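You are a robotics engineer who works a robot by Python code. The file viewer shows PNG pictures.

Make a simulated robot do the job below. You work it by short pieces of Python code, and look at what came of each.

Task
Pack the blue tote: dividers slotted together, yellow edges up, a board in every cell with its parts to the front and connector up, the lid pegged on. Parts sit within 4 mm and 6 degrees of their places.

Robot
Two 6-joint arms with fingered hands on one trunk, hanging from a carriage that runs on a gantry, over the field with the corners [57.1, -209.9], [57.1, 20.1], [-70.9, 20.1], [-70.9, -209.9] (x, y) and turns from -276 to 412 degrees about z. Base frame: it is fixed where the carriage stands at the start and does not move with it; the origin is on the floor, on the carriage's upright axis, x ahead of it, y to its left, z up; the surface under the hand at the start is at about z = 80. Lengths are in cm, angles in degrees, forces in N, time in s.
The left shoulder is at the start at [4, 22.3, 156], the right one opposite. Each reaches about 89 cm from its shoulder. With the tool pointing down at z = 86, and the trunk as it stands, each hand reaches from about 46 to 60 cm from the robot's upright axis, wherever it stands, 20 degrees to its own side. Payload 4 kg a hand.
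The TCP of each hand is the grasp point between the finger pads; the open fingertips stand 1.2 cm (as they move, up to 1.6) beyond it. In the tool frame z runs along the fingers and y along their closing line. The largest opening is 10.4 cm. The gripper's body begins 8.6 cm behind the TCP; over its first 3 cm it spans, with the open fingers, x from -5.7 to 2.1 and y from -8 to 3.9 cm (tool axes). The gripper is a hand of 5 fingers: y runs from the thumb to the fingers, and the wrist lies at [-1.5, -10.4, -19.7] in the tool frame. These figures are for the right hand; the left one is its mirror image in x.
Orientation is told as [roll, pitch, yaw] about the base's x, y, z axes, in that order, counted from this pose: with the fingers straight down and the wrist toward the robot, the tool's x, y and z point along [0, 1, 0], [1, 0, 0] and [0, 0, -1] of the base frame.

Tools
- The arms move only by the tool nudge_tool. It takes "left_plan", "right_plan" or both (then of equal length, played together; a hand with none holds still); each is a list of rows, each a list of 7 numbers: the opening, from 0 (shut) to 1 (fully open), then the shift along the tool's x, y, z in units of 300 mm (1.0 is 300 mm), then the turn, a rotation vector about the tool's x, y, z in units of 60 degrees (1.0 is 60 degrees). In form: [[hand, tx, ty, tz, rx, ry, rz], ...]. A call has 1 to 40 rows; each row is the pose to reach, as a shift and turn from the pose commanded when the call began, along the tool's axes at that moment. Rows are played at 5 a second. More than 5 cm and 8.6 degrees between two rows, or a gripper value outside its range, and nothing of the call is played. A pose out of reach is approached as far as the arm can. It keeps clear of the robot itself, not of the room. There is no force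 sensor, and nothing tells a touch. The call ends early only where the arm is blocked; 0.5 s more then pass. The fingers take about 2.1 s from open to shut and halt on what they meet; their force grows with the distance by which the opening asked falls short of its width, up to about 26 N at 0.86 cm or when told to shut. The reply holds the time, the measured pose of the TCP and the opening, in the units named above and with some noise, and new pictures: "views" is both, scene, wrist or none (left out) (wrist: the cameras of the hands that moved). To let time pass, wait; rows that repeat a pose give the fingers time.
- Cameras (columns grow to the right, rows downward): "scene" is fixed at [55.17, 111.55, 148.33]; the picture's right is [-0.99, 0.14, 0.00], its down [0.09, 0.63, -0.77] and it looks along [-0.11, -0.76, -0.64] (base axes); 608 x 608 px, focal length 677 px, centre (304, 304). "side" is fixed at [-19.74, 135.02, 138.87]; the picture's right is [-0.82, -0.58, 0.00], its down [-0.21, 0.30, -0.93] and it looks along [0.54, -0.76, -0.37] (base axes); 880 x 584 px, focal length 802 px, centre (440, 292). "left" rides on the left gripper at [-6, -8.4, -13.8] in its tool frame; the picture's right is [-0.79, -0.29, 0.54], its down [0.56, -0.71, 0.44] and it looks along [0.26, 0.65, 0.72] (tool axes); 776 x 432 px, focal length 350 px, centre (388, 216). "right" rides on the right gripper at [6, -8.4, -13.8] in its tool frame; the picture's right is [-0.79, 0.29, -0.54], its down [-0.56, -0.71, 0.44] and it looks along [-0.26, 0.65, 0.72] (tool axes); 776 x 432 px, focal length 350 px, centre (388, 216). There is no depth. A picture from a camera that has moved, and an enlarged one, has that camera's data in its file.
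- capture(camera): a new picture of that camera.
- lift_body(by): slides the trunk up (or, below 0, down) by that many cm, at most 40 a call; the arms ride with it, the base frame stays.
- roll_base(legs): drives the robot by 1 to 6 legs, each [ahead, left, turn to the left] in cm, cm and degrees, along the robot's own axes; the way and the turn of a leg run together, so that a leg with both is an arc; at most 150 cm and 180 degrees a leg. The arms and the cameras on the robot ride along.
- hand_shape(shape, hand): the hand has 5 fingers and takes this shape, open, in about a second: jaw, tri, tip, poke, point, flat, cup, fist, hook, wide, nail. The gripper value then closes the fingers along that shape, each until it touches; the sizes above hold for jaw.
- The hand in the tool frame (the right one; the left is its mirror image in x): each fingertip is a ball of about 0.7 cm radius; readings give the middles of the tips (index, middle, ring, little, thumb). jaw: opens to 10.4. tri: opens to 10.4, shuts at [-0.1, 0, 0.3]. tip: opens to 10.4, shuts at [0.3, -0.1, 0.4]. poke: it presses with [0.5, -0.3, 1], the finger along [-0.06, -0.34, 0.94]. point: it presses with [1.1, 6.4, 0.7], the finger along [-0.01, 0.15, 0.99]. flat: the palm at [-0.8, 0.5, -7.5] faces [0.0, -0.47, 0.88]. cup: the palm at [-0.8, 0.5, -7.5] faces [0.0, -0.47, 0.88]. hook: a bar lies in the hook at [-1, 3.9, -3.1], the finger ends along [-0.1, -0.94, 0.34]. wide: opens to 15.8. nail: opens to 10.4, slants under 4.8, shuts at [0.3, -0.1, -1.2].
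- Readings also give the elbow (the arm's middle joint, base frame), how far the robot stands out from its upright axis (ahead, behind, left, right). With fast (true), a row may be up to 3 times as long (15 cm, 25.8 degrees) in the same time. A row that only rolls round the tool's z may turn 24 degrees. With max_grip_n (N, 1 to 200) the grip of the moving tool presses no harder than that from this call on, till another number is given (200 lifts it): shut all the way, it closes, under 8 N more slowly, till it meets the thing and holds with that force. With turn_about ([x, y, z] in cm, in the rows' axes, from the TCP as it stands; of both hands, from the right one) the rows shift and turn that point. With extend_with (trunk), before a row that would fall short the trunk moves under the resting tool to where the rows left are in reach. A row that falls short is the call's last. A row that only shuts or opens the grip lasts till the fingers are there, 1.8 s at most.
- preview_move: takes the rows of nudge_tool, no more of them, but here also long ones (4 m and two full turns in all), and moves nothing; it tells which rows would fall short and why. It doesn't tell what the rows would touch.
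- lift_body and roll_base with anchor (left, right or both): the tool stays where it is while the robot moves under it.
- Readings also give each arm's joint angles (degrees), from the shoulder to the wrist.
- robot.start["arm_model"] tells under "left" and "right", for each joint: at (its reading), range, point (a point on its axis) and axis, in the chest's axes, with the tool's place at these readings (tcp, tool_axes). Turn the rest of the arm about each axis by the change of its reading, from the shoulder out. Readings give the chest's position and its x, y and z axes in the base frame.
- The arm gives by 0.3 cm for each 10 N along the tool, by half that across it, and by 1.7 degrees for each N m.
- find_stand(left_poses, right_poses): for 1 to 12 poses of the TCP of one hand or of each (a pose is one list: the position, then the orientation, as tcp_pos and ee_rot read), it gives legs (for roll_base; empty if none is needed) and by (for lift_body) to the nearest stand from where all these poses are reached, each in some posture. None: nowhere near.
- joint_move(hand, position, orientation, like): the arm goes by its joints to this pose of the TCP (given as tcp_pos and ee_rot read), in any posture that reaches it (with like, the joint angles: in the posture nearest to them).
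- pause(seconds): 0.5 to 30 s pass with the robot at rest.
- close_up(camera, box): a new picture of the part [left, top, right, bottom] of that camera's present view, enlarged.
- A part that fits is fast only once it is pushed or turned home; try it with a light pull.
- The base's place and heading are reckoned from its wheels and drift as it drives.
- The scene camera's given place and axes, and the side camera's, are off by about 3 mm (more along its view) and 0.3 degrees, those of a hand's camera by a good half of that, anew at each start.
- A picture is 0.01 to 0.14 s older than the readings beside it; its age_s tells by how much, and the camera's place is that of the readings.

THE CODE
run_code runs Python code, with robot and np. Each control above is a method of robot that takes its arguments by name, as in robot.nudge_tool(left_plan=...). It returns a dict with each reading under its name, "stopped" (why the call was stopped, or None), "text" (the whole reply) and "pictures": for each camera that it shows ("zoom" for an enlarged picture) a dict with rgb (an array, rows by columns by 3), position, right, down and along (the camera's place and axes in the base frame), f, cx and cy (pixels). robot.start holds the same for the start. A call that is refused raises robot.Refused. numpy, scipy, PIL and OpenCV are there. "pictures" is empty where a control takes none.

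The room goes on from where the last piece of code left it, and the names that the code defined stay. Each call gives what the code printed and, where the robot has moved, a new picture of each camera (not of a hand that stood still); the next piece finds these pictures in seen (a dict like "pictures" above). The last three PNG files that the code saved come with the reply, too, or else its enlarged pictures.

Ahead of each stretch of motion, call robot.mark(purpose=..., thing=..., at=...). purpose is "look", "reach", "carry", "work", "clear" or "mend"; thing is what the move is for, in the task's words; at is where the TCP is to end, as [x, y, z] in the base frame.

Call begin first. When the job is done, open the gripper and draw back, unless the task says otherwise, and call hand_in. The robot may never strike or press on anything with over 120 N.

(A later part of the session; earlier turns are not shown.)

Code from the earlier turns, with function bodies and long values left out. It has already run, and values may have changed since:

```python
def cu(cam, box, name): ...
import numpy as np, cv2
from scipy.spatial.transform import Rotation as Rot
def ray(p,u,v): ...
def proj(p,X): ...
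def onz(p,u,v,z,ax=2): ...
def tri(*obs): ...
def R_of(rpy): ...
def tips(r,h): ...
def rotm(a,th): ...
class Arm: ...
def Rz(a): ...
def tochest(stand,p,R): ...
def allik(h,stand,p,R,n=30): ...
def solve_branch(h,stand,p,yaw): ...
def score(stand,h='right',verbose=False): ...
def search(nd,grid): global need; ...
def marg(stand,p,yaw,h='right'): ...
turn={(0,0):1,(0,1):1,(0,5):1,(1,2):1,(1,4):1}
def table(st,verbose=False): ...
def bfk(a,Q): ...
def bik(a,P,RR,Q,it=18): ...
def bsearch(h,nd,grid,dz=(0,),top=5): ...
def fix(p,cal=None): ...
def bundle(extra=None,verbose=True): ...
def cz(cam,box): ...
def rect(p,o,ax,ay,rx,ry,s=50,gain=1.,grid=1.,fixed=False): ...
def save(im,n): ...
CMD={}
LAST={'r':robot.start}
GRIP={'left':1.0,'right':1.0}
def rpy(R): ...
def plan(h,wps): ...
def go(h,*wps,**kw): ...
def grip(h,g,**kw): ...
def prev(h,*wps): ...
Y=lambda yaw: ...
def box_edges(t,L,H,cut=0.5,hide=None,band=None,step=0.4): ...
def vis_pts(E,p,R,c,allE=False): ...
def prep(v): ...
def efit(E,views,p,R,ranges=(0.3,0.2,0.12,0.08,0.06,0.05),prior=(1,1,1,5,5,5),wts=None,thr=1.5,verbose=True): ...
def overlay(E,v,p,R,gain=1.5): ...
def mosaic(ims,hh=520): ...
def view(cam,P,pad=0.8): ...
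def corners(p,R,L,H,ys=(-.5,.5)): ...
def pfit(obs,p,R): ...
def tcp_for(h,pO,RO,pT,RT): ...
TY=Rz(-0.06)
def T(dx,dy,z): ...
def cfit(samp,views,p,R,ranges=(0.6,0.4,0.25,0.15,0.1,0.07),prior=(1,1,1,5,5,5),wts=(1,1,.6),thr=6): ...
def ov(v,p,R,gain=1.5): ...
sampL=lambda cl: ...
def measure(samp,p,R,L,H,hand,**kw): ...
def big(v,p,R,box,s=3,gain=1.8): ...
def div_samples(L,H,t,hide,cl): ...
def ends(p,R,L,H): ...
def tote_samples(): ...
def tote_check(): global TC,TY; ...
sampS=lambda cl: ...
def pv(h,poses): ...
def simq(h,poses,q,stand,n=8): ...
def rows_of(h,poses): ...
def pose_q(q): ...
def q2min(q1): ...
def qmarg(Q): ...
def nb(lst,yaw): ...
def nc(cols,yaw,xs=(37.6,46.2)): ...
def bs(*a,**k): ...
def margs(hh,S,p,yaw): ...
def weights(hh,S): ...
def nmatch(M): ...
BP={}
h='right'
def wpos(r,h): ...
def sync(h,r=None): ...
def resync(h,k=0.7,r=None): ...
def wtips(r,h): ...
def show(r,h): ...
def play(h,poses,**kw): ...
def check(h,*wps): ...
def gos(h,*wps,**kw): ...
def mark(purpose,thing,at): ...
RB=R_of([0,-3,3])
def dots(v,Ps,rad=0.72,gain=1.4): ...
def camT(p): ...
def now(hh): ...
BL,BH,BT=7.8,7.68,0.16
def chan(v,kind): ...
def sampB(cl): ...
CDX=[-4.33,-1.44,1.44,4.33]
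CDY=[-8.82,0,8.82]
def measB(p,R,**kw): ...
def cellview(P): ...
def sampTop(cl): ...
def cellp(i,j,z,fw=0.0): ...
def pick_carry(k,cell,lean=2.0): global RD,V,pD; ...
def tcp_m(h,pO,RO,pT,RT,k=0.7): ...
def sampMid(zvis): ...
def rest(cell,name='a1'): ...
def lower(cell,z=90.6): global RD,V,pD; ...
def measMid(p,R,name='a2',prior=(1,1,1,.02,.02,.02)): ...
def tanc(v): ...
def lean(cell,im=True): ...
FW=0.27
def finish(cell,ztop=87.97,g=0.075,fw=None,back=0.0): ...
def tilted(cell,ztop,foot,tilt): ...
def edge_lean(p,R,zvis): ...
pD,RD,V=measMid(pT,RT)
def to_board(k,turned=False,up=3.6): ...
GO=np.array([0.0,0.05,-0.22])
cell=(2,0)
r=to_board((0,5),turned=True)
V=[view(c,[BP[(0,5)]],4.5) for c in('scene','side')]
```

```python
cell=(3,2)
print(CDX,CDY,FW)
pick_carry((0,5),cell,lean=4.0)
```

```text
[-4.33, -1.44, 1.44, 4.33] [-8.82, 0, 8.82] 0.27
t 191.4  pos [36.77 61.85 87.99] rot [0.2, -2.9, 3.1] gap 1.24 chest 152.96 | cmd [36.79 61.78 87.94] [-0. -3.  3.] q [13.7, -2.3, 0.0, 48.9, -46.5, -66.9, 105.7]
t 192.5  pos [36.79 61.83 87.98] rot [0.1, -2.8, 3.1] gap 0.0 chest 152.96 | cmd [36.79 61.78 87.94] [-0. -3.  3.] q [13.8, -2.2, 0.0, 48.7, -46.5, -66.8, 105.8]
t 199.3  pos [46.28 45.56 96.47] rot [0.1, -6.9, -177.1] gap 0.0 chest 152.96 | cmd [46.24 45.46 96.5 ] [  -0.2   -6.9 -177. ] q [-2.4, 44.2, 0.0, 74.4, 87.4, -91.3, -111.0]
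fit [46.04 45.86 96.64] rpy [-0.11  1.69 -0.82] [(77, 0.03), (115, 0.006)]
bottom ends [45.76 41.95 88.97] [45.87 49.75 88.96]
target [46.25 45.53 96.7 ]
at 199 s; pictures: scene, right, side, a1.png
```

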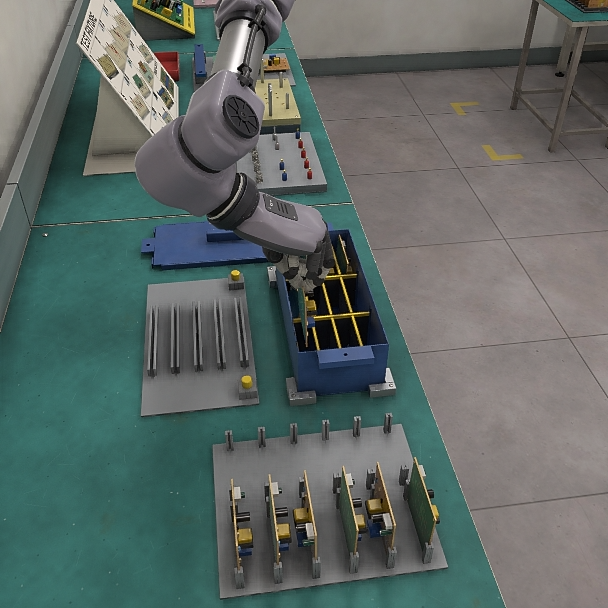

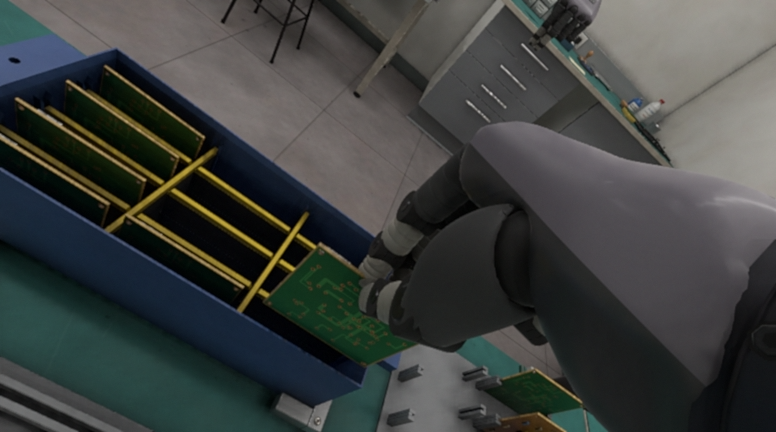

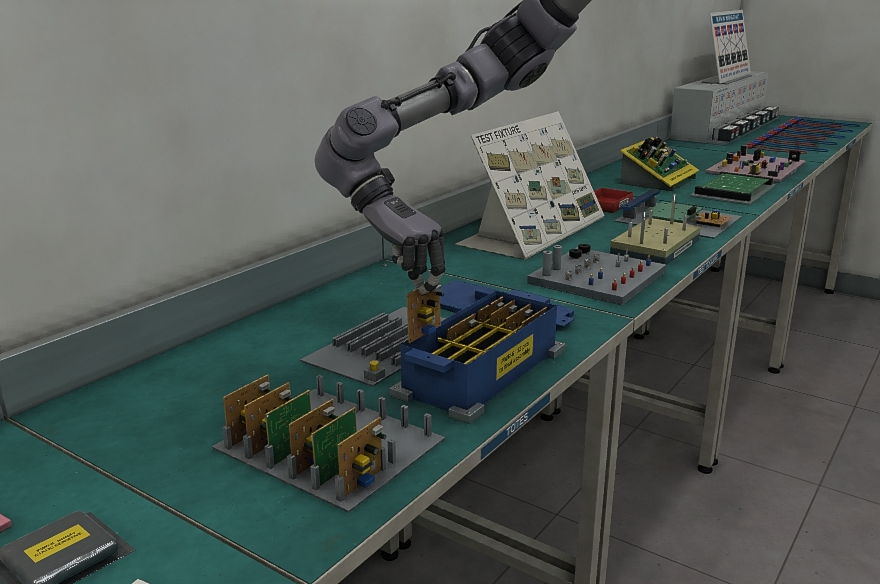

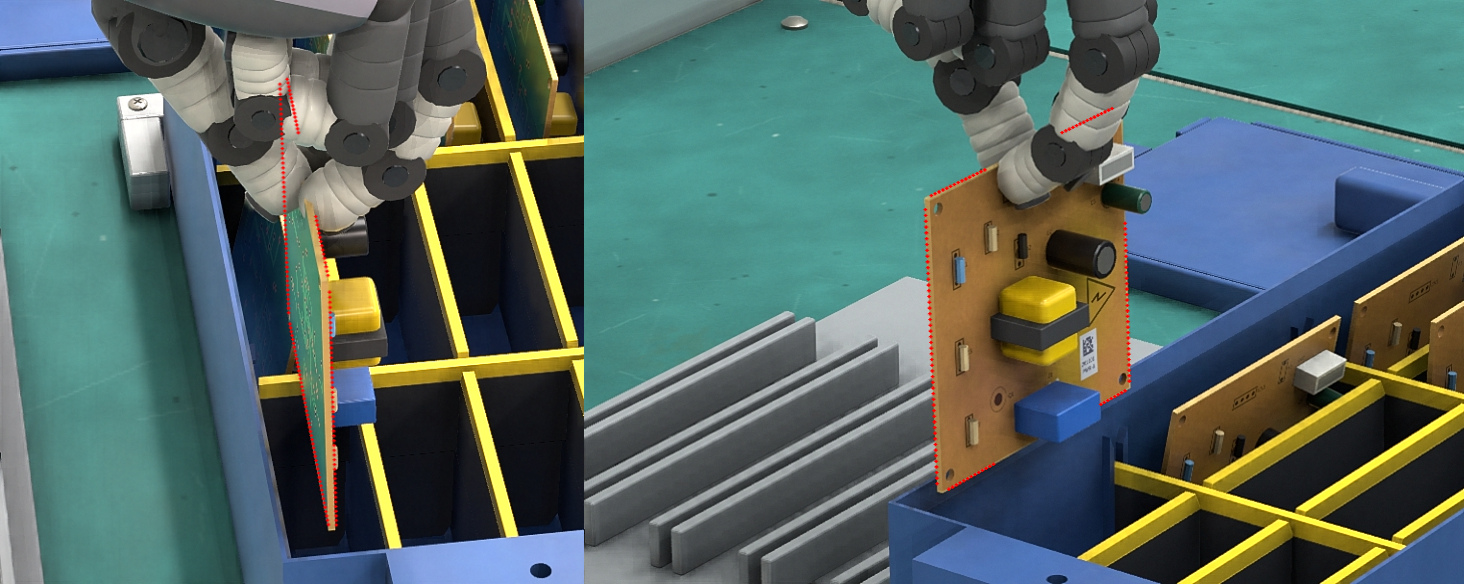

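```python
print(wtips(LAST['r'],h))
print(RD,TY)
vs=[view(c,[pD+[-0.8,0,-4]],3.6) for c in('scene','side')]
VS=vs
print([v['rgb'].shape for v in vs])
save(mosaic([v['rgb'] for v in vs],584),'a1')
```

```text
[[ 45.68  44.92  96.23]
 [ 45.59  46.57  96.16]
 [ 47.27  48.31 102.95]
 [ 47.63  49.97 103.36]
 [ 46.66  45.49  96.18]]
[[ 1.    0.01  0.03]
 [-0.01  1.    0.  ]
 [-0.03 -0.    1.  ]] [[ 1.  0.  0.]
 [-0.  1. -0.]
 [-0.  0.  1.]]
[(608, 608, 3), (584, 880, 3)]
at 199 s; pictures: a1.png
```

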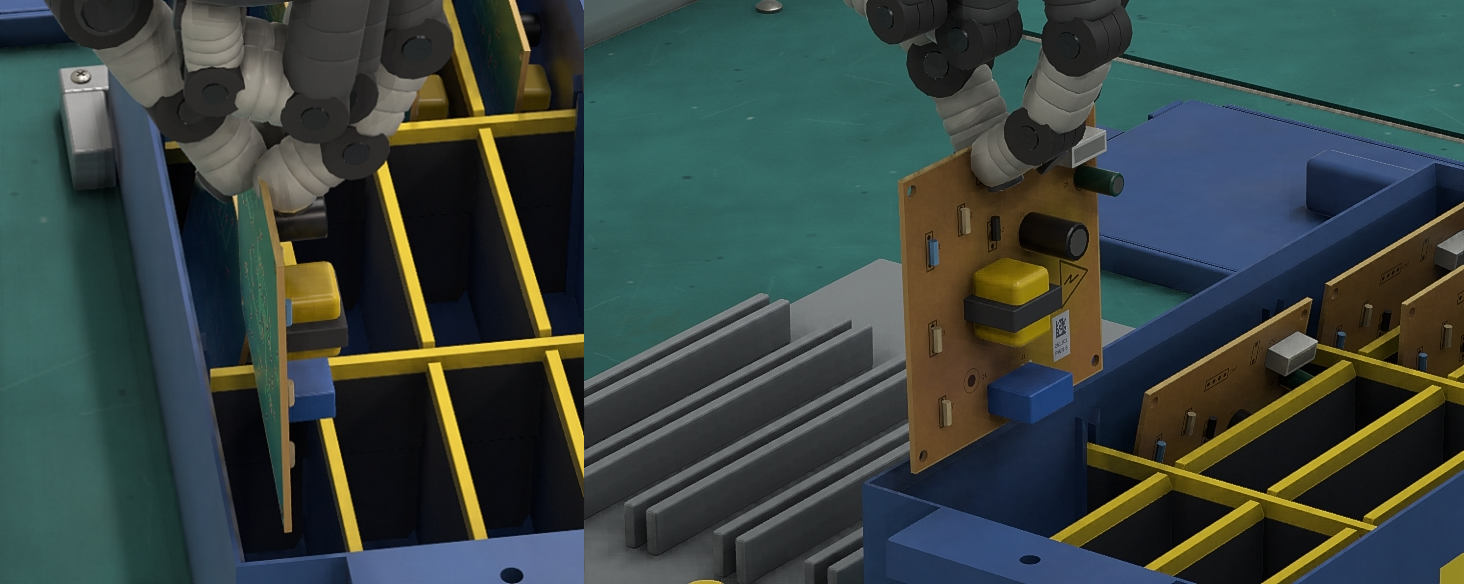

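```python
k=608/584
def loc(P): return RD.T@(P-pD)+[0,0,BH]
for nm,a,b in [('blue top',(335,391),(1030,397)),('blue bot',(335,417),(1031,423)),('core top',(347,322),(1004,312)),('core bot',(347,344),(1005,331))]:
    P,e=tri((fix(VS[0]),a[0]*k,a[1]*k),(fix(VS[1]),b[0]-584,b[1]));print(nm,loc(P),e)
# far front corners from the side picture, on the same x
def onx(v,u,w,x):
    o,d=ray(fix(v),u,w);o=loc(o);d=RD.T@d;return o+d*(x-o[0])/d[0]
print(onx(VS[1],1073-584,372,-1.4),onx(VS[1],1062-584,287,-1.7),onx(VS[1],1078-584,241,-1.6))
for nm,uv in [('conn a',(1072,148)),('conn b',(1106,128)),('conn c',(1073,167))]: print(nm,onx(VS[1],uv[0]-584,uv[1],-0.9))
```

```text
blue top [-1.44  0.92  1.33] [0.04, 0.04]
blue bot [-1.44  0.94  0.6 ] [0.01, 0.01]
core top [-1.58  1.93  4.09] [0.15, 0.15]
core bot [-1.58  1.96  3.55] [0.09, 0.09]
[-1.4  -0.9   1.31] [-1.7  -0.16  3.94] [-1.6  -1.    4.86]
conn a [-0.9  -1.8   6.95]
conn b [-0.9  -3.25  7.03]
conn c [-0.9  -1.82  6.43]
at 199 s; pictures: none, as the robot has not moved
```

```python
import math
def sim2(foot,tilt,d,c=0.4,mu=0.5,muf=None,tc=0.008,zeta=1.0,om=0.,T_=0.6,dt=1e-4):
    # x: offset from nominal plane (+ = rear), z from the floor; tilt + = top to the rear
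    muf=muf or mu;th=math.radians(tilt);hc=3.7;I=3.6
    x=foot+hc*math.sin(th)-c*math.cos(th);z=d+hc*math.cos(th)+c*math.sin(th);vx=vz=0.;w=om
    k=1/tc**2*.5;b=zeta*2/tc*.5;WX=0.495;LZ=7.61;DX=-2.15
    pts=[(0.08,0),(-0.08,0),(0.08,7.68),(-1.44,0.6),(-1.44,1.33),(-1.76,3.0),(-1.76,4.0),(-1.6,5.2)]
    for i in range(int(T_/dt)):
        s,co=math.sin(th),math.cos(th);fx=0;fz=-981;m=0
        def con(rx,rz,nx,nz,pen,mu_):
            ux,uz=vx+w*rz,vz-w*rx;N=k*pen-b*(ux*nx+uz*nz)
            if N<=0: return 0,0,0
            vt=-ux*nz+uz*nx;f=-max(-mu_*N,min(mu_*N,vt*1500));Fx,Fz=N*nx-f*nz,N*nz+f*nx
            return Fx,Fz,rz*Fx-rx*Fz
        for (u,v) in pts:
            rx=(u+c)*co+(v-hc)*s;rz=-(u+c)*s+(v-hc)*co;X_,Z_=x+rx,z+rz
            if Z_<0: a=con(rx,rz,0,1,-Z_,muf);fx+=a[0];fz+=a[1];m+=a[2]
            if X_>WX and Z_<LZ: a=con(rx,rz,-1,0,X_-WX,mu);fx+=a[0];fz+=a[1];m+=a[2]
            if X_<DX and Z_<6: a=con(rx,rz,1,0,DX-X_,mu);fx+=a[0];fz+=a[1];m+=a[2]
        rx,rz=WX-x,LZ-z;u=rx*co-rz*s-c;v=rx*s+rz*co+hc
        if u<0.08 and v<7.68: a=con(rx,rz,-co,s,0.08-u,mu);fx+=a[0];fz+=a[1];m+=a[2]
        vx+=fx*dt;vz+=fz*dt;w+=m/I*dt;x+=vx*dt;z+=vz*dt;th+=w*dt
    return round(x+c*math.cos(th)-hc*math.sin(th),2),round(math.degrees(th),1)
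for c in(0.25,0.45):
  for mu in(0.3,0.8):
    print('c',c,'mu',mu,'plain',sim2(-0.27,0,2,c,mu),sim2(-0.27,0,2,c,mu,zeta=0.4),'tilted',sim2(-0.5,5,2,c,mu))
    o=[]
    for d in(0.5,0.8,1.1,1.4,1.8):
        t=(0.415+2.15-1.44)/(7.01-d);o.append((d,sim2(0.415-(7.61-d)*t,math.degrees(math.atan(t)),d,c,mu)))
    print('   ',o)
```

```text
c 0.25 mu 0.3 plain (-0.25, -2.2) (-0.09, -4.6) tilted (-0.5, 6.9)
    [(0.5, (-0.78, 9.0)), (0.8, (-0.75, 8.8)), (1.1, (-0.73, 8.6)), (1.4, (-0.7, 8.4)), (1.8, (-0.68, 8.2))]
c 0.25 mu 0.8 plain (-0.25, -2.2) (-0.11, -4.3) tilted (-0.5, 6.9)
    [(0.5, (-0.77, 8.9)), (0.8, (-0.75, 8.7)), (1.1, (-0.72, 8.5)), (1.4, (-0.69, 8.3)), (1.8, (-0.66, 8.1))]
c 0.45 mu 0.3 plain (-0.18, -3.3) (0.21, -8.9) tilted (-0.48, 1.5)
    [(0.5, (-0.77, 8.9)), (0.8, (-0.74, 8.7)), (1.1, (-0.71, 6.0)), (1.4, (-0.69, 5.5)), (1.8, (-0.66, 4.9))]
c 0.45 mu 0.8 plain (-0.24, -2.5) (-0.11, -4.3) tilted (-0.48, 1.5)
    [(0.5, (-0.77, 8.9)), (0.8, (-0.74, 8.6)), (1.1, (-0.7, 5.8)), (1.4, (-0.67, 5.2)), (1.8, (-0.63, 4.4))]
at 199 s; pictures: none, as the robot has not moved
```

```python
def tilt_pose(cell,d,foot,tilt):
    R=TY@Rot.from_euler('y',tilt,degrees=True).as_matrix();t=np.radians(tilt)
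    return cellp(*cell,80.33+d+BH*np.cos(t),-foot-BH*np.sin(t))+[0,-0.04,0],R
p1,R1=tilt_pose(cell,8.2,-0.3,5.0);p2,R2=tilt_pose(cell,3.1,-0.3,7.2);print(p1,p2)
mark('carry','board',tcp_for(h,pD,RD,*tilt_pose(cell,2.1,-0.3,7.2))['p'])
gos(h,dict(tcp_m(h,pD,RD,p1,R1),v=0.45,r=0.2),dict(tcp_m(h,pD,RD,p2,R2),v=1.3))
pD,RD,V=measMid(p2,R2,prior=(1,1,1,.02,.3,.02));print('target',p2)
print(tote_check())
```

```text
[46.67 45.49 96.18] [46.97 45.49 91.05]
t 201.1  pos [46.95 45.12 90.84] rot [-0.6, -12.4, -176.5] gap 0.0 chest 152.96 | cmd [47.18 45.17 90.87] [  -0.7  -12.4 -176.2] q [14.0, 36.2, 0.0, 41.8, 78.3, -96.5, -132.1]
fit [46.86 45.62 91.1 ] rpy [ 0.    6.72 -0.07] [(38, 0.022), (50, 0.007)]
bottom ends [45.96 41.72 83.48] [45.97 49.52 83.48]
target [46.97 45.49 91.05]
tote shift [-0.   -0.   -0.01] n 13 rms px 0.05
({'position': array([ 55.17, 111.55, 148.33]), 'right': array([-0.99,  0.14,  0.  ]), 'down': array([ 0.09,  0.63, -0.77]), 'along': array([-0.11, -0.76, -0.64]), 'f': 4032.8, 'cx': 232.5, 'cy': 530.5, 'age_s': 0.091, 'rgb': array([[[ 74, 132, 125],
        [ 72, 131, 123],
        [ 75, 133, 126],
        ...,
        [140, 132, 128],
        [138, 131, 127],
        [138, 131, 127]],

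       [[ 71, 129, 124],
        [ 72, 130, 123],
        [ 73, 130, 124],
        ...,
        [139, 131, 128],
        [139, 131, 128],
        [139, 131, 127]],

       [[ 72, 130, 125],
        [ 71, 129, 123],
        [ 75, 132, 126],
        ...,
        [138, 130, 128],
        [139, 131, 128],
        [139, 131, 128]],

       ...,

       [[ 61, 104,  99],
        [ 61, 103,  99],
        [ 60, 103,  98],
        ...,
        [ 14,  14,  16],
        [ 13,  13,  15],
        [ 11,  11,  13]],

       [[ 58, 102,  98],
        [ 60, 104,  99],
        [ 59, 102,  97],
        ...,
        [ 13,  14,  16],
        [ 13,  13,  15],
        [ 12,  13,  15]],

       [[ 61, 105, 100],
        [ 58, 102,  98],
        [ 62, 106, 102],
        ...,
        [ 12,  14,  15],
        [ 13,  14,  15],
        [ 15,  15,  17]]], shape=(608, 608, 3), dtype=uint8), 'cam': 'scene'}, {'position': array([ 55.17, 111.55, 148.33]), 'right': array([-0.99,  0.14,  0.  ]), 'down': array([ 0.09,  0.63, -0.77]), 'along': array([-0.11, -0.76, -0.64]), 'f': 3546.1, 'cx': 115.3, 'cy': -110.1, 'age_s': 0.091, 'rgb': array([[[ 24,  44,  44],
        [ 24,  43,  44],
        [ 26,  46,  46],
        ...,
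        [ 66, 110, 106],
        [ 68, 112, 107],
        [ 69, 113, 109]],

       [[ 23,  42,  42],
        [ 21,  40,  41],
        [ 23,  42,  42],
        ...,
        [ 67, 111, 107],
        [ 69, 113, 108],
        [ 69, 114, 108]],

       [[ 24,  43,  43],
        [ 24,  42,  43],
        [ 25,  43,  44],
        ...,
        [ 67, 112, 107],
        [ 68, 112, 107],
        [ 68, 113, 107]],

       ...,

       [[119, 119, 118],
        [118, 118, 117],
        [118, 119, 118],
        ...,
        [159, 158, 159],
        [157, 156, 156],
        [158, 156, 156]],

       [[117, 117, 116],
        [117, 118, 117],
        [115, 115, 115],
        ...,
        [162, 161, 161],
        [163, 161, 162],
        [161, 160, 161]],

       [[119, 119, 117],
        [117, 118, 117],
        [119, 120, 120],
        ...,
        [161, 161, 161],
        [161, 160, 161],
        [159, 158, 158]]], shape=(608, 608, 3), dtype=uint8), 'cam': 'scene'}, {'position': array([-19.74, 135.02, 138.87]), 'right': array([-0.82, -0.58,  0.  ]), 'down': array([-0.21,  0.3 , -0.93]), 'along': array([ 0.54, -0.76, -0.37]), 'f': 4802.7, 'cx': 299.3, 'cy': -255.8, 'age_s': 0.104, 'rgb': array([[[ 25,  27,  26],
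        [ 72,  75,  76],
        [124, 127, 128],
        ...,
        [ 38,  59,  90],
        [ 36,  57,  90],
        [ 36,  57,  90]],

       [[132, 136, 135],
        [130, 134, 134],
        [126, 130, 131],
        ...,
        [ 36,  57,  88],
        [ 37,  58,  90],
        [ 35,  56,  89]],

       [[125, 130, 130],
        [124, 128, 128],
        [122, 126, 126],
        ...,
        [ 37,  58,  89],
        [ 36,  57,  89],
        [ 35,  55,  88]],

       ...,

       [[111, 114, 116],
        [112, 116, 117],
        [112, 116, 117],
        ...,
        [ 52,  50,  48],
        [ 53,  51,  50],
        [ 52,  51,  49]],

       [[113, 117, 118],
        [113, 117, 118],
        [112, 116, 117],
        ...,
        [ 52,  51,  49],
        [ 54,  52,  51],
        [ 53,  52,  50]],

       [[112, 117, 118],
        [112, 117, 118],
        [112, 117, 117],
        ...,
        [ 54,  53,  51],
        [ 52,  51,  50],
        [ 54,  53,  52]]], shape=(584, 880, 3), dtype=uint8), 'cam': 'side'}, {'position': array([-19.74, 135.02, 138.87]), 'right': array([-0.82, -0.58,  0.  ]), 'down': array([-0.21,  0.3 , -0.93]), 'along': array([ 0.54, -0.76, -0.37]), 'f': 4802.7, 'cx': -149.7, 'cy': 103.4, 'age_s': 0.104, 'rgb': array([[[ 58, 112, 107],
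        [ 55, 111, 106],
        [ 58, 114, 109],
        ...,
        [133, 140, 140],
        [134, 140, 141],
        [135, 140, 142]],

       [[ 55, 110, 104],
        [ 55, 110, 105],
        [ 54, 110, 105],
        ...,
        [134, 139, 140],
        [135, 140, 141],
        [135, 139, 142]],

       [[ 58, 113, 107],
        [ 57, 112, 107],
        [ 55, 111, 106],
        ...,
        [135, 140, 141],
        [133, 138, 140],
        [133, 137, 140]],

       ...,

       [[ 33,  52,  84],
        [ 36,  54,  86],
        [ 36,  54,  86],
        ...,
        [118, 116, 104],
        [117, 115, 104],
        [117, 116, 105]],

       [[ 35,  54,  85],
        [ 33,  52,  84],
        [ 36,  54,  86],
        ...,
        [118, 115, 104],
        [118, 115, 104],
        [117, 117, 104]],

       [[ 34,  53,  85],
        [ 35,  54,  86],
        [ 34,  54,  84],
        ...,
        [117, 114, 104],
        [116, 113, 102],
        [117, 116, 104]]], shape=(584, 880, 3), dtype=uint8), 'cam': 'side'})
at 201 s; pictures: scene, right, side, a2.png
```

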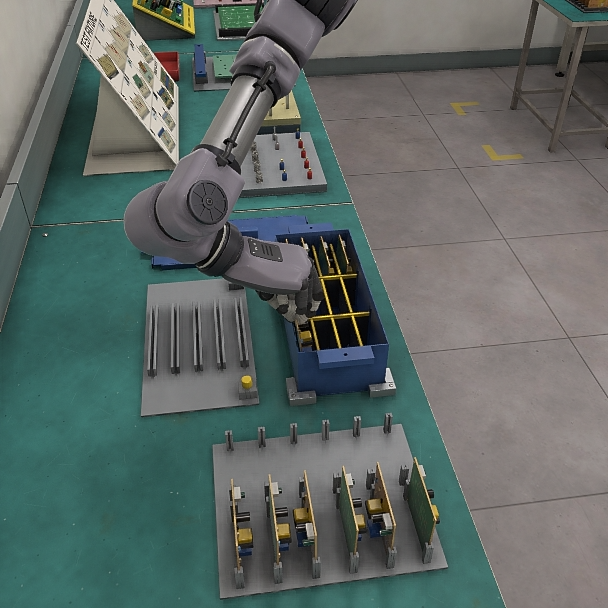

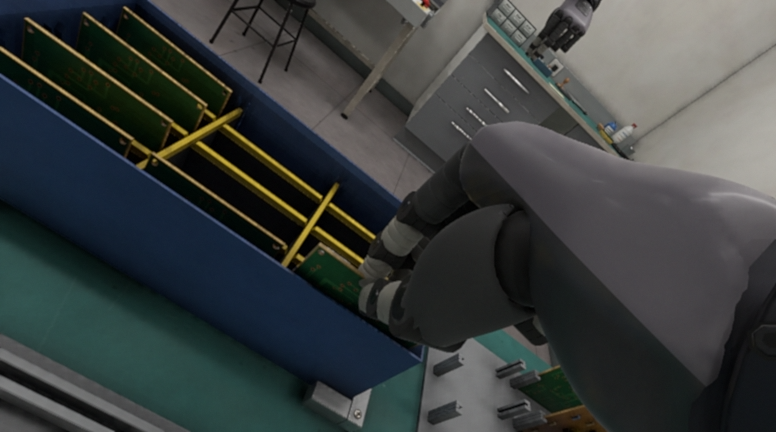

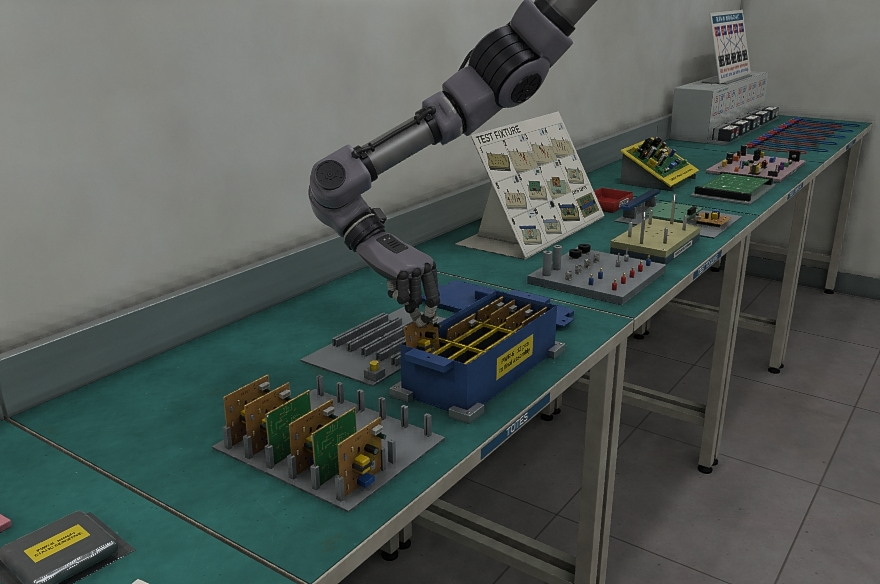

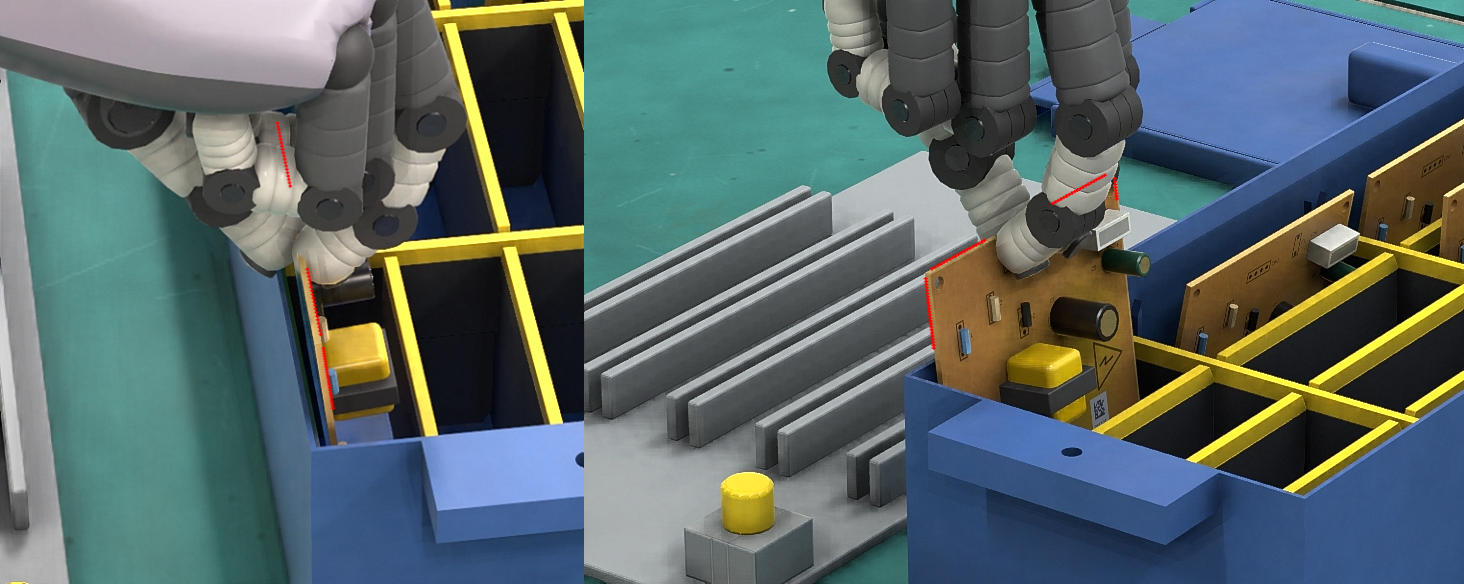

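```python
p,R=CMD[h]
gos(h,dict(p=p+[0.13,-0.08,-1.05],v=0.6))
p3=pD+[0.13,-0.08,-1.05]
pD,RD,V=measMid(p3,RD,prior=(1,1,1,.02,.3,.02));print('target',p3)
_=tote_check()
print(wtips(LAST['r'],h))
v=view('scene',[[46.7,47,88.5]],2.0);save(v['rgb'],'a3')
```

```text
t 202.9  pos [47.37 45.07 89.65] rot [-0.6, -12.5, -176.5] gap 0.0 chest 152.96 | cmd [47.31 45.09 89.82] [  -0.7  -12.4 -176.2] q [21.9, 34.5, 0.0, 27.2, 72.7, -95.7, -140.2]
fit [47.13 45.46 89.93] rpy [-0.   10.18 -0.07] [(43, 0.008), (47, 0.006)]
bottom ends [45.76 41.56 82.37] [45.77 49.36 82.37]
target [46.99 45.54 90.05]
tote shift [-0.   -0.   -0.01] n 13 rms px 0.06
[[46.69 44.44 89.35]
 [46.62 46.04 89.45]
 [48.97 47.79 96.02]
 [49.35 49.45 96.41]
 [47.72 45.   89.33]]
at 203 s; pictures: scene, right, side, a2.png, a3.png
```

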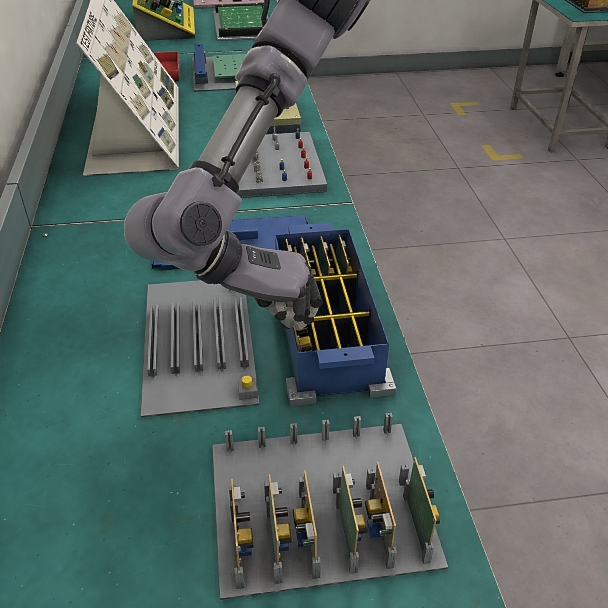

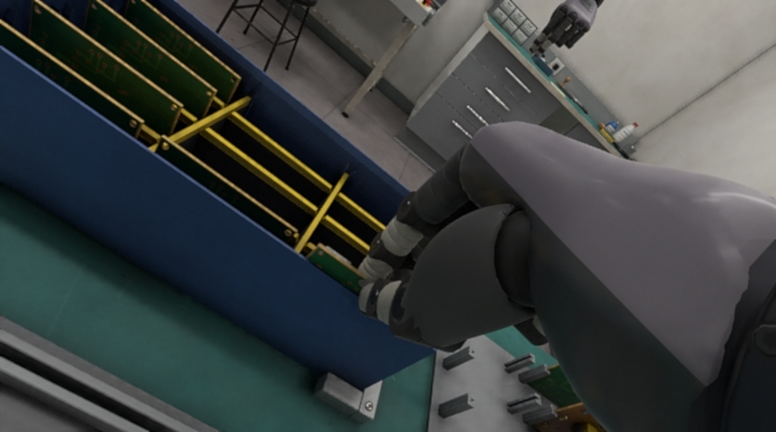

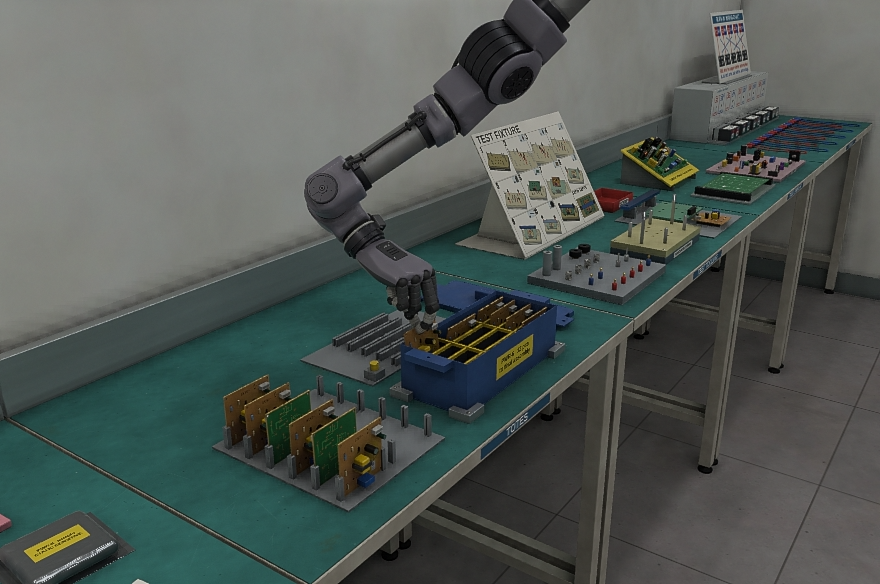

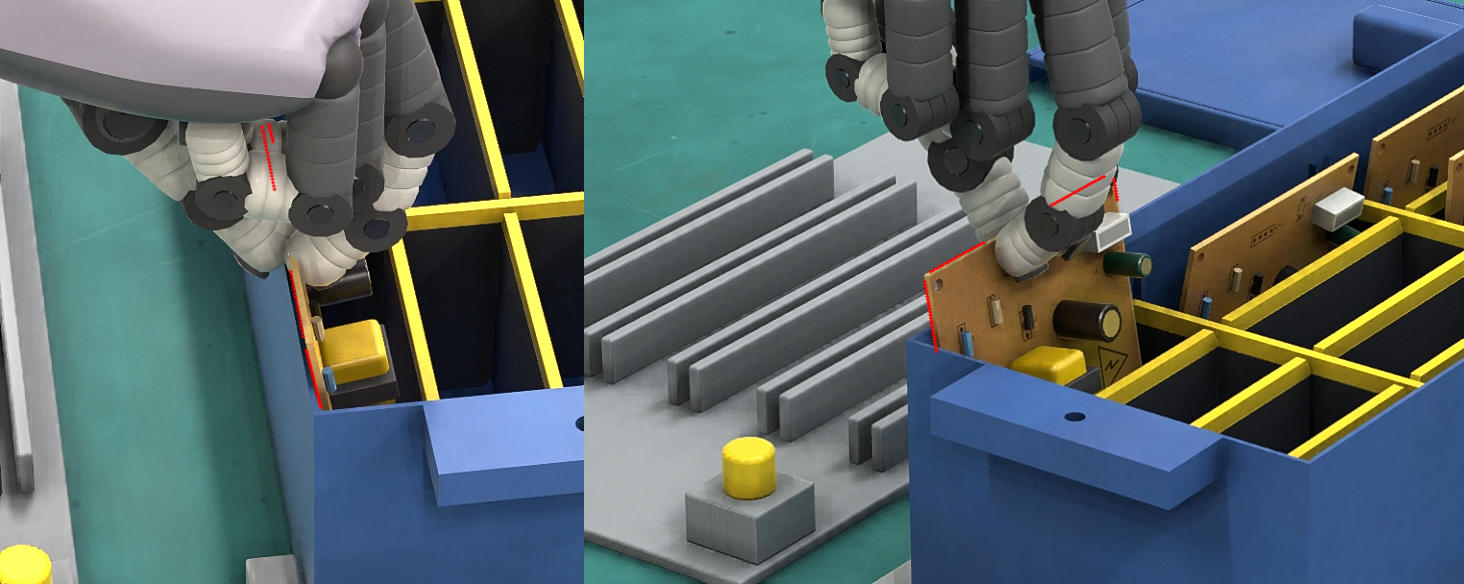

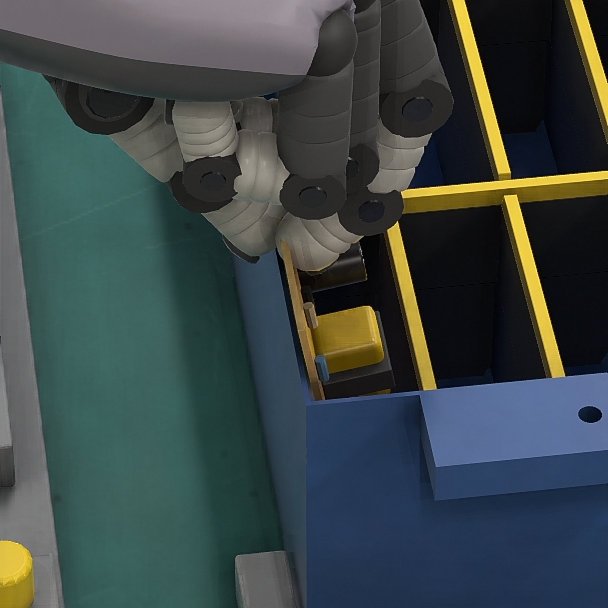

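```python
mark('clear','board',CMD[h][0]+[0,0,2.5]);r=grip(h,0.1)
V=cellview(cellp(*cell,88.0));save(mosaic([v['rgb'] for v in V],584),'a1')
save(lean(cell),'a2')
```

```text
t 204.4  pos [47.32 45.06 89.75] rot [-0.5, -12.3, -176.4] gap 1.02 chest 152.96 | cmd [47.31 45.09 89.82] [  -0.7  -12.4 -176.2] q [20.6, 34.7, 0.0, 29.4, 73.4, -95.8, -139.1]
(3, 2) {'top': -0.88, 'y': 0.12, 'yaw': -2.79, 'lean_edge': 9.13, 'lean_corner': 6.5, 'lean_from_top': 7.3}
at 204 s; pictures: scene, right, side, a1.png, a2.png
```

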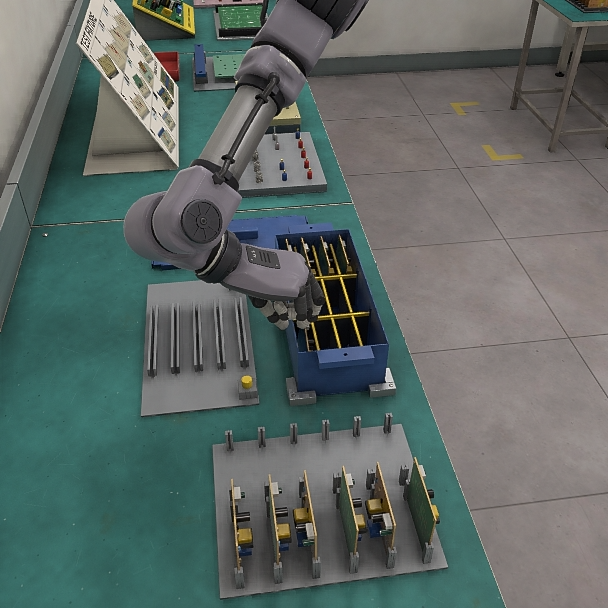

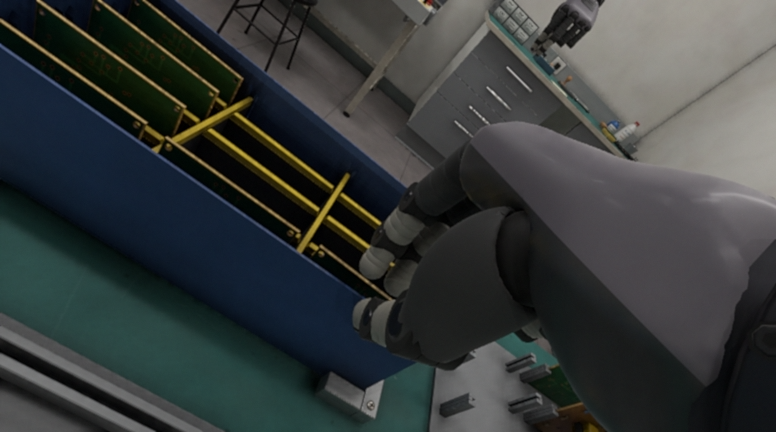

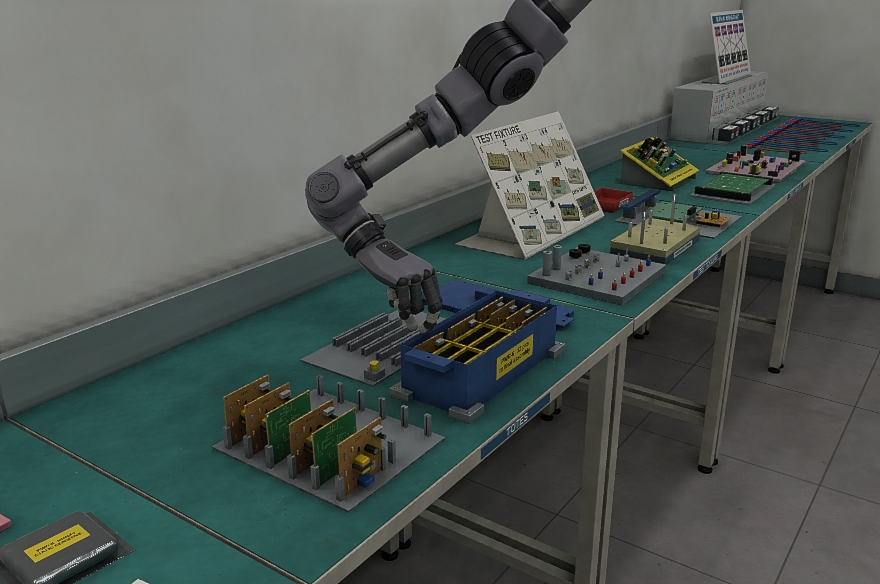

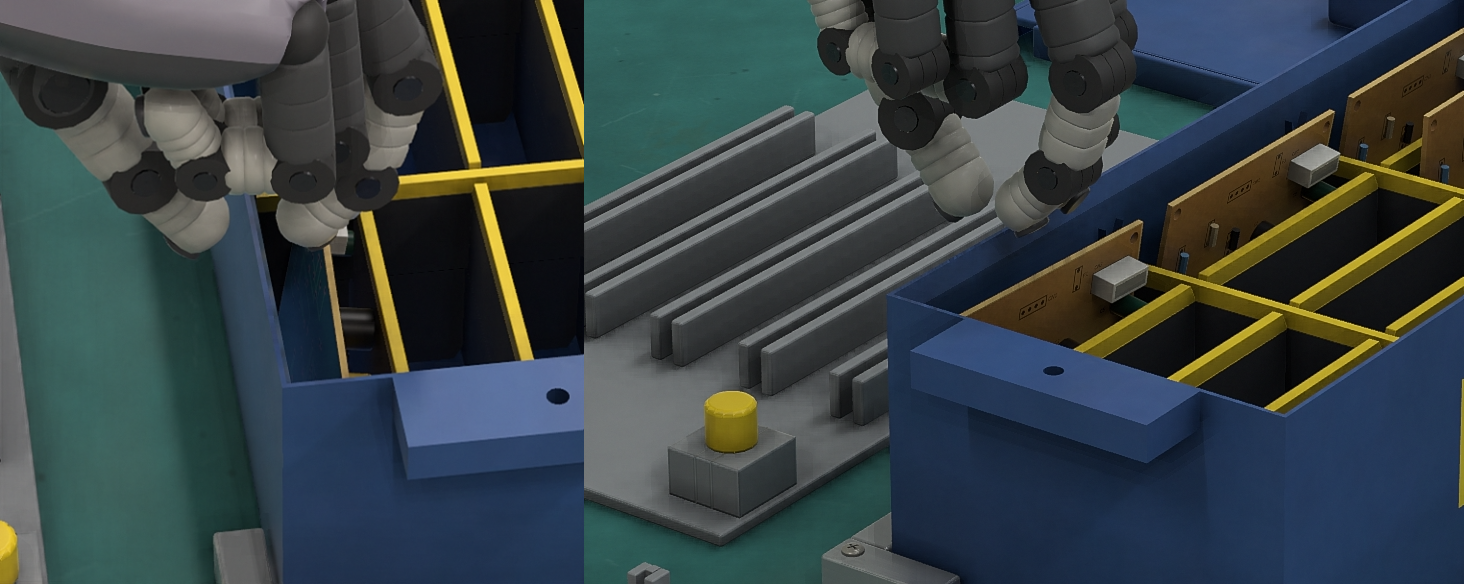

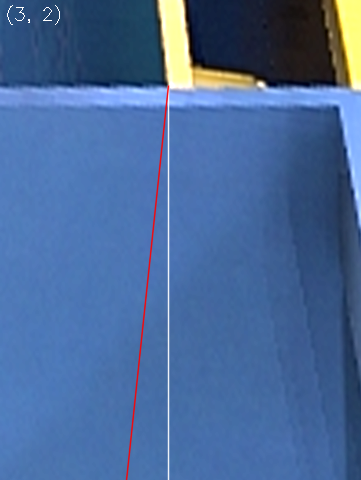

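```python
for c in [(0,0),(1,0),(2,0),(3,0),(3,1)]:
    try: lean(c)
    except Exception as e: print(c,e)
print({k:v for k,v in BP.items() if k[0]==1},turn)
Z=np.arange(138,155,2.);S=np.array([[-1.04,17.59,87.6,z] for z in Z]);print(Z)
for k in [(1,i) for i in range(6)]:
    print(k,np.round(np.minimum(margs('right',S,BP[k],3),margs('right',S,BP[k]+[0,0,9.2],3)),0))
for c,yw in [((0,1),3),((1,1),3),((0,2),3),((1,2),3),((2,1),3),((2,2),3),((2,1),183),((2,2),183),((1,1),183),((1,2),183),((0,1),183),((0,2),183)]:
    print(c,yw,np.round(np.minimum(margs('right',S,cellp(*c,87.7),yw),margs('right',S,cellp(*c,96.5),yw)),0))
```

```text
(0, 0) {'top': -0.73, 'y': -0.06, 'yaw': -0.76, 'lean_edge': 5.33, 'lean_corner': 6.78, 'lean_from_top': 5.07}
(1, 0) {'top': -0.73, 'y': 0.04, 'yaw': -0.17, 'lean_edge': 4.27, 'lean_corner': 5.81, 'lean_from_top': 5.09}
(2, 0) {'top': -0.57, 'y': -0.26, 'yaw': 0.83, 'lean_edge': 1.37, 'lean_corner': 1.27, 'lean_from_top': 2.75}
(3, 0) {'top': -0.98, 'y': -0.9, 'yaw': 0.82, 'lean_edge': 0.85, 'lean_corner': 6.76, 'lean_from_top': 8.86}
(3, 1) {'top': -0.76, 'y': -0.9, 'yaw': 3.04, 'lean_edge': 3.46, 'lean_corner': 6.1, 'lean_from_top': 5.57}
{(1, 0): array([56.65, 71.74, 88.16]), (1, 1): array([52.64, 71.71, 88.16]), (1, 2): array([48.81, 71.71, 88.16]), (1, 4): array([40.79, 71.73, 88.16]), (1, 5): array([36.56, 71.7 , 88.16]), (1, 3): array([44.61, 71.67, 88.16])} {(0, 0): 1, (0, 1): 1, (0, 5): 1, (1, 2): 1, (1, 4): 1}
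[138. 140. 142. 144. 146. 148. 150. 152. 154.]
(1, 0) [ 23.  15.   3. -10. -21. -28. -29. -30. -30.]
(1, 1) [ 27.  23.  18.   3. -10. -18. -25. -29. -30.]
(1, 2) [ 24.  24.  21.  15.   6.  -9. -20. -27. -30.]
(1, 3) [ 20.  20.  20.  17.  10.  -4. -16. -24. -29.]
(1, 4) [ 16.  16.  16.  15.  11.   4.  -7. -17. -26.]
(1, 5) [ 11.  11.  11.  11.  10.   6.  -4. -14. -25.]
(0, 1) 3 [5. 7. 8. 8. 8. 8. 9. 9. 9.]
(1, 1) 3 [ 8. 11. 13. 15. 15. 15. 14. 14. 14.]
(0, 2) 3 [8. 8. 8. 8. 9. 9. 9. 9. 9.]
(1, 2) 3 [12. 14. 15. 14. 14. 14. 14. 14. 14.]
(2, 1) 3 [ 8. 11. 15. 18. 20. 20. 19. 19. 18.]
(2, 2) 3 [11. 15. 18. 19. 19. 19. 18. 18. 18.]
(2, 1) 183 [-30. -30. -22.  11.  24.  30.  33.  33.  32.]
(2, 2) 183 [27. 27. 26. 25. 25. 25. 25. 25. 24.]
(1, 1) 183 [-30. -27. -16.  12.  24.  30.  32.  34.  34.]
(1, 2) 183 [27. 28. 27. 26. 26. 25. 26. 26. 26.]
(0, 1) 183 [-30. -22.  -9.  14.  24.  29.  31.  33.  34.]
(0, 2) 183 [26. 27. 27. 26. 26. 26. 26. 26. 26.]
at 204 s; pictures: 436_zoom.png, 437_zoom.png, 438_zoom.png
```

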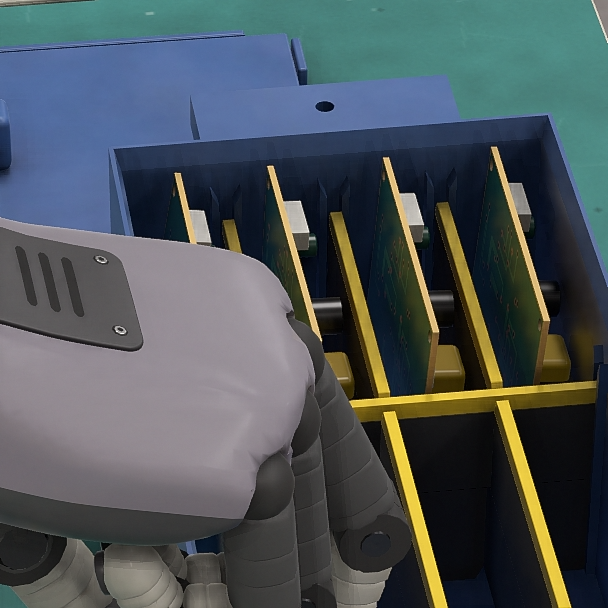

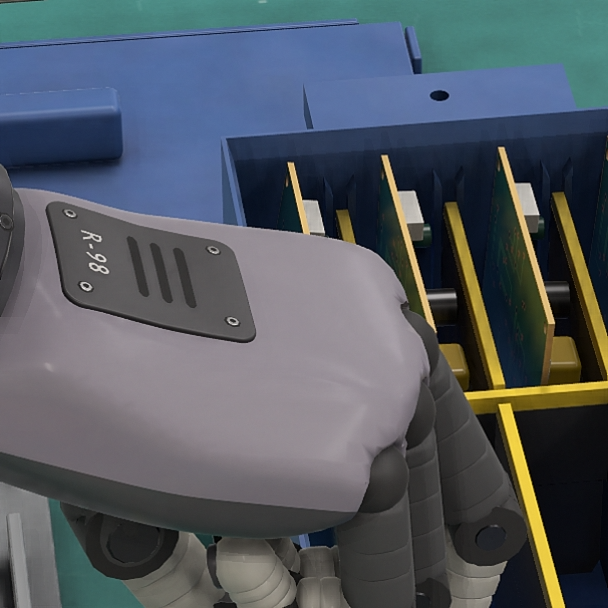

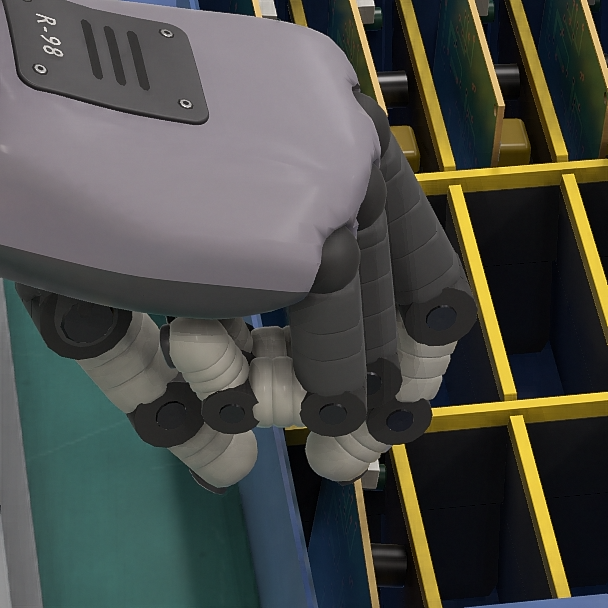

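```python
def trunk(by):
    z0=LAST['r']['chest_pos'][2] if 'chest_pos' in LAST['r'] else None
    r=robot.lift_body(by=by);CMD[h]=[CMD[h][0]+[0,0,by],CMD[h][1]];show(r,h);return r
print([k for k in LAST['r'].keys()])
P=BP[(1,5)];p,R=CMD[h];mark('reach','board',P+GO)
gos(h,dict(p=p+[0,0,3],v=2,r=1.4),dict(p=[42,54,97],R=R_of([0,-4,93]),g=0.13,v=4,r=5),dict(p=[37.2,63,100.3],R=RB,v=4))
r=trunk(-7.5)
save(mosaic([lean((3,0)),lean((3,1))],480),'a2')
```

```text
['stopped', 'text', 'time', 'left_tcp_pos', 'left_ee_rot', 'left_finger_gap', 'left_shape', 'left_fingertips', 'left_joint angles', 'left_elbow', 'right_tcp_pos', 'right_ee_rot', 'right_finger_gap', 'right_shape', 'right_fingertips', 'right_joint angles', 'right_elbow', "right joints allow a turn about the tool's z of", 'trunk travel left (down, up)', 'robot x, y, heading', 'stands out', 'chest position', 'chest axes', 'pictures']
t 210.2  pos [ 37.25  63.07 100.28] rot [0.2, -3.1, 2.7] gap 1.3 chest 152.96 | cmd [ 37.2  63.  100.3] [ 0. -3.  3.] q [11.1, -2.9, 0.0, 76.6, -42.8, -85.3, 88.1]
t 211.7  pos [37.27 62.9  92.77] rot [0.0, -2.9, 2.8] gap 1.3 chest 145.34 | cmd [37.2 63.  92.8] [ 0. -3.  3.] q [11.0, -2.8, 0.0, 76.7, -42.7, -85.3, 87.9]
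(3, 0) {'top': -0.95, 'y': 0.0, 'yaw': 0.25, 'lean_edge': 8.8, 'lean_corner': 10.91, 'lean_from_top': 8.39}
(3, 1) {'top': -1.03, 'y': 0.04, 'yaw': -0.15, 'lean_edge': 10.76, 'lean_corner': 12.85, 'lean_from_top': 9.49}
at 212 s; pictures: scene, right, left, side, a2.png
```

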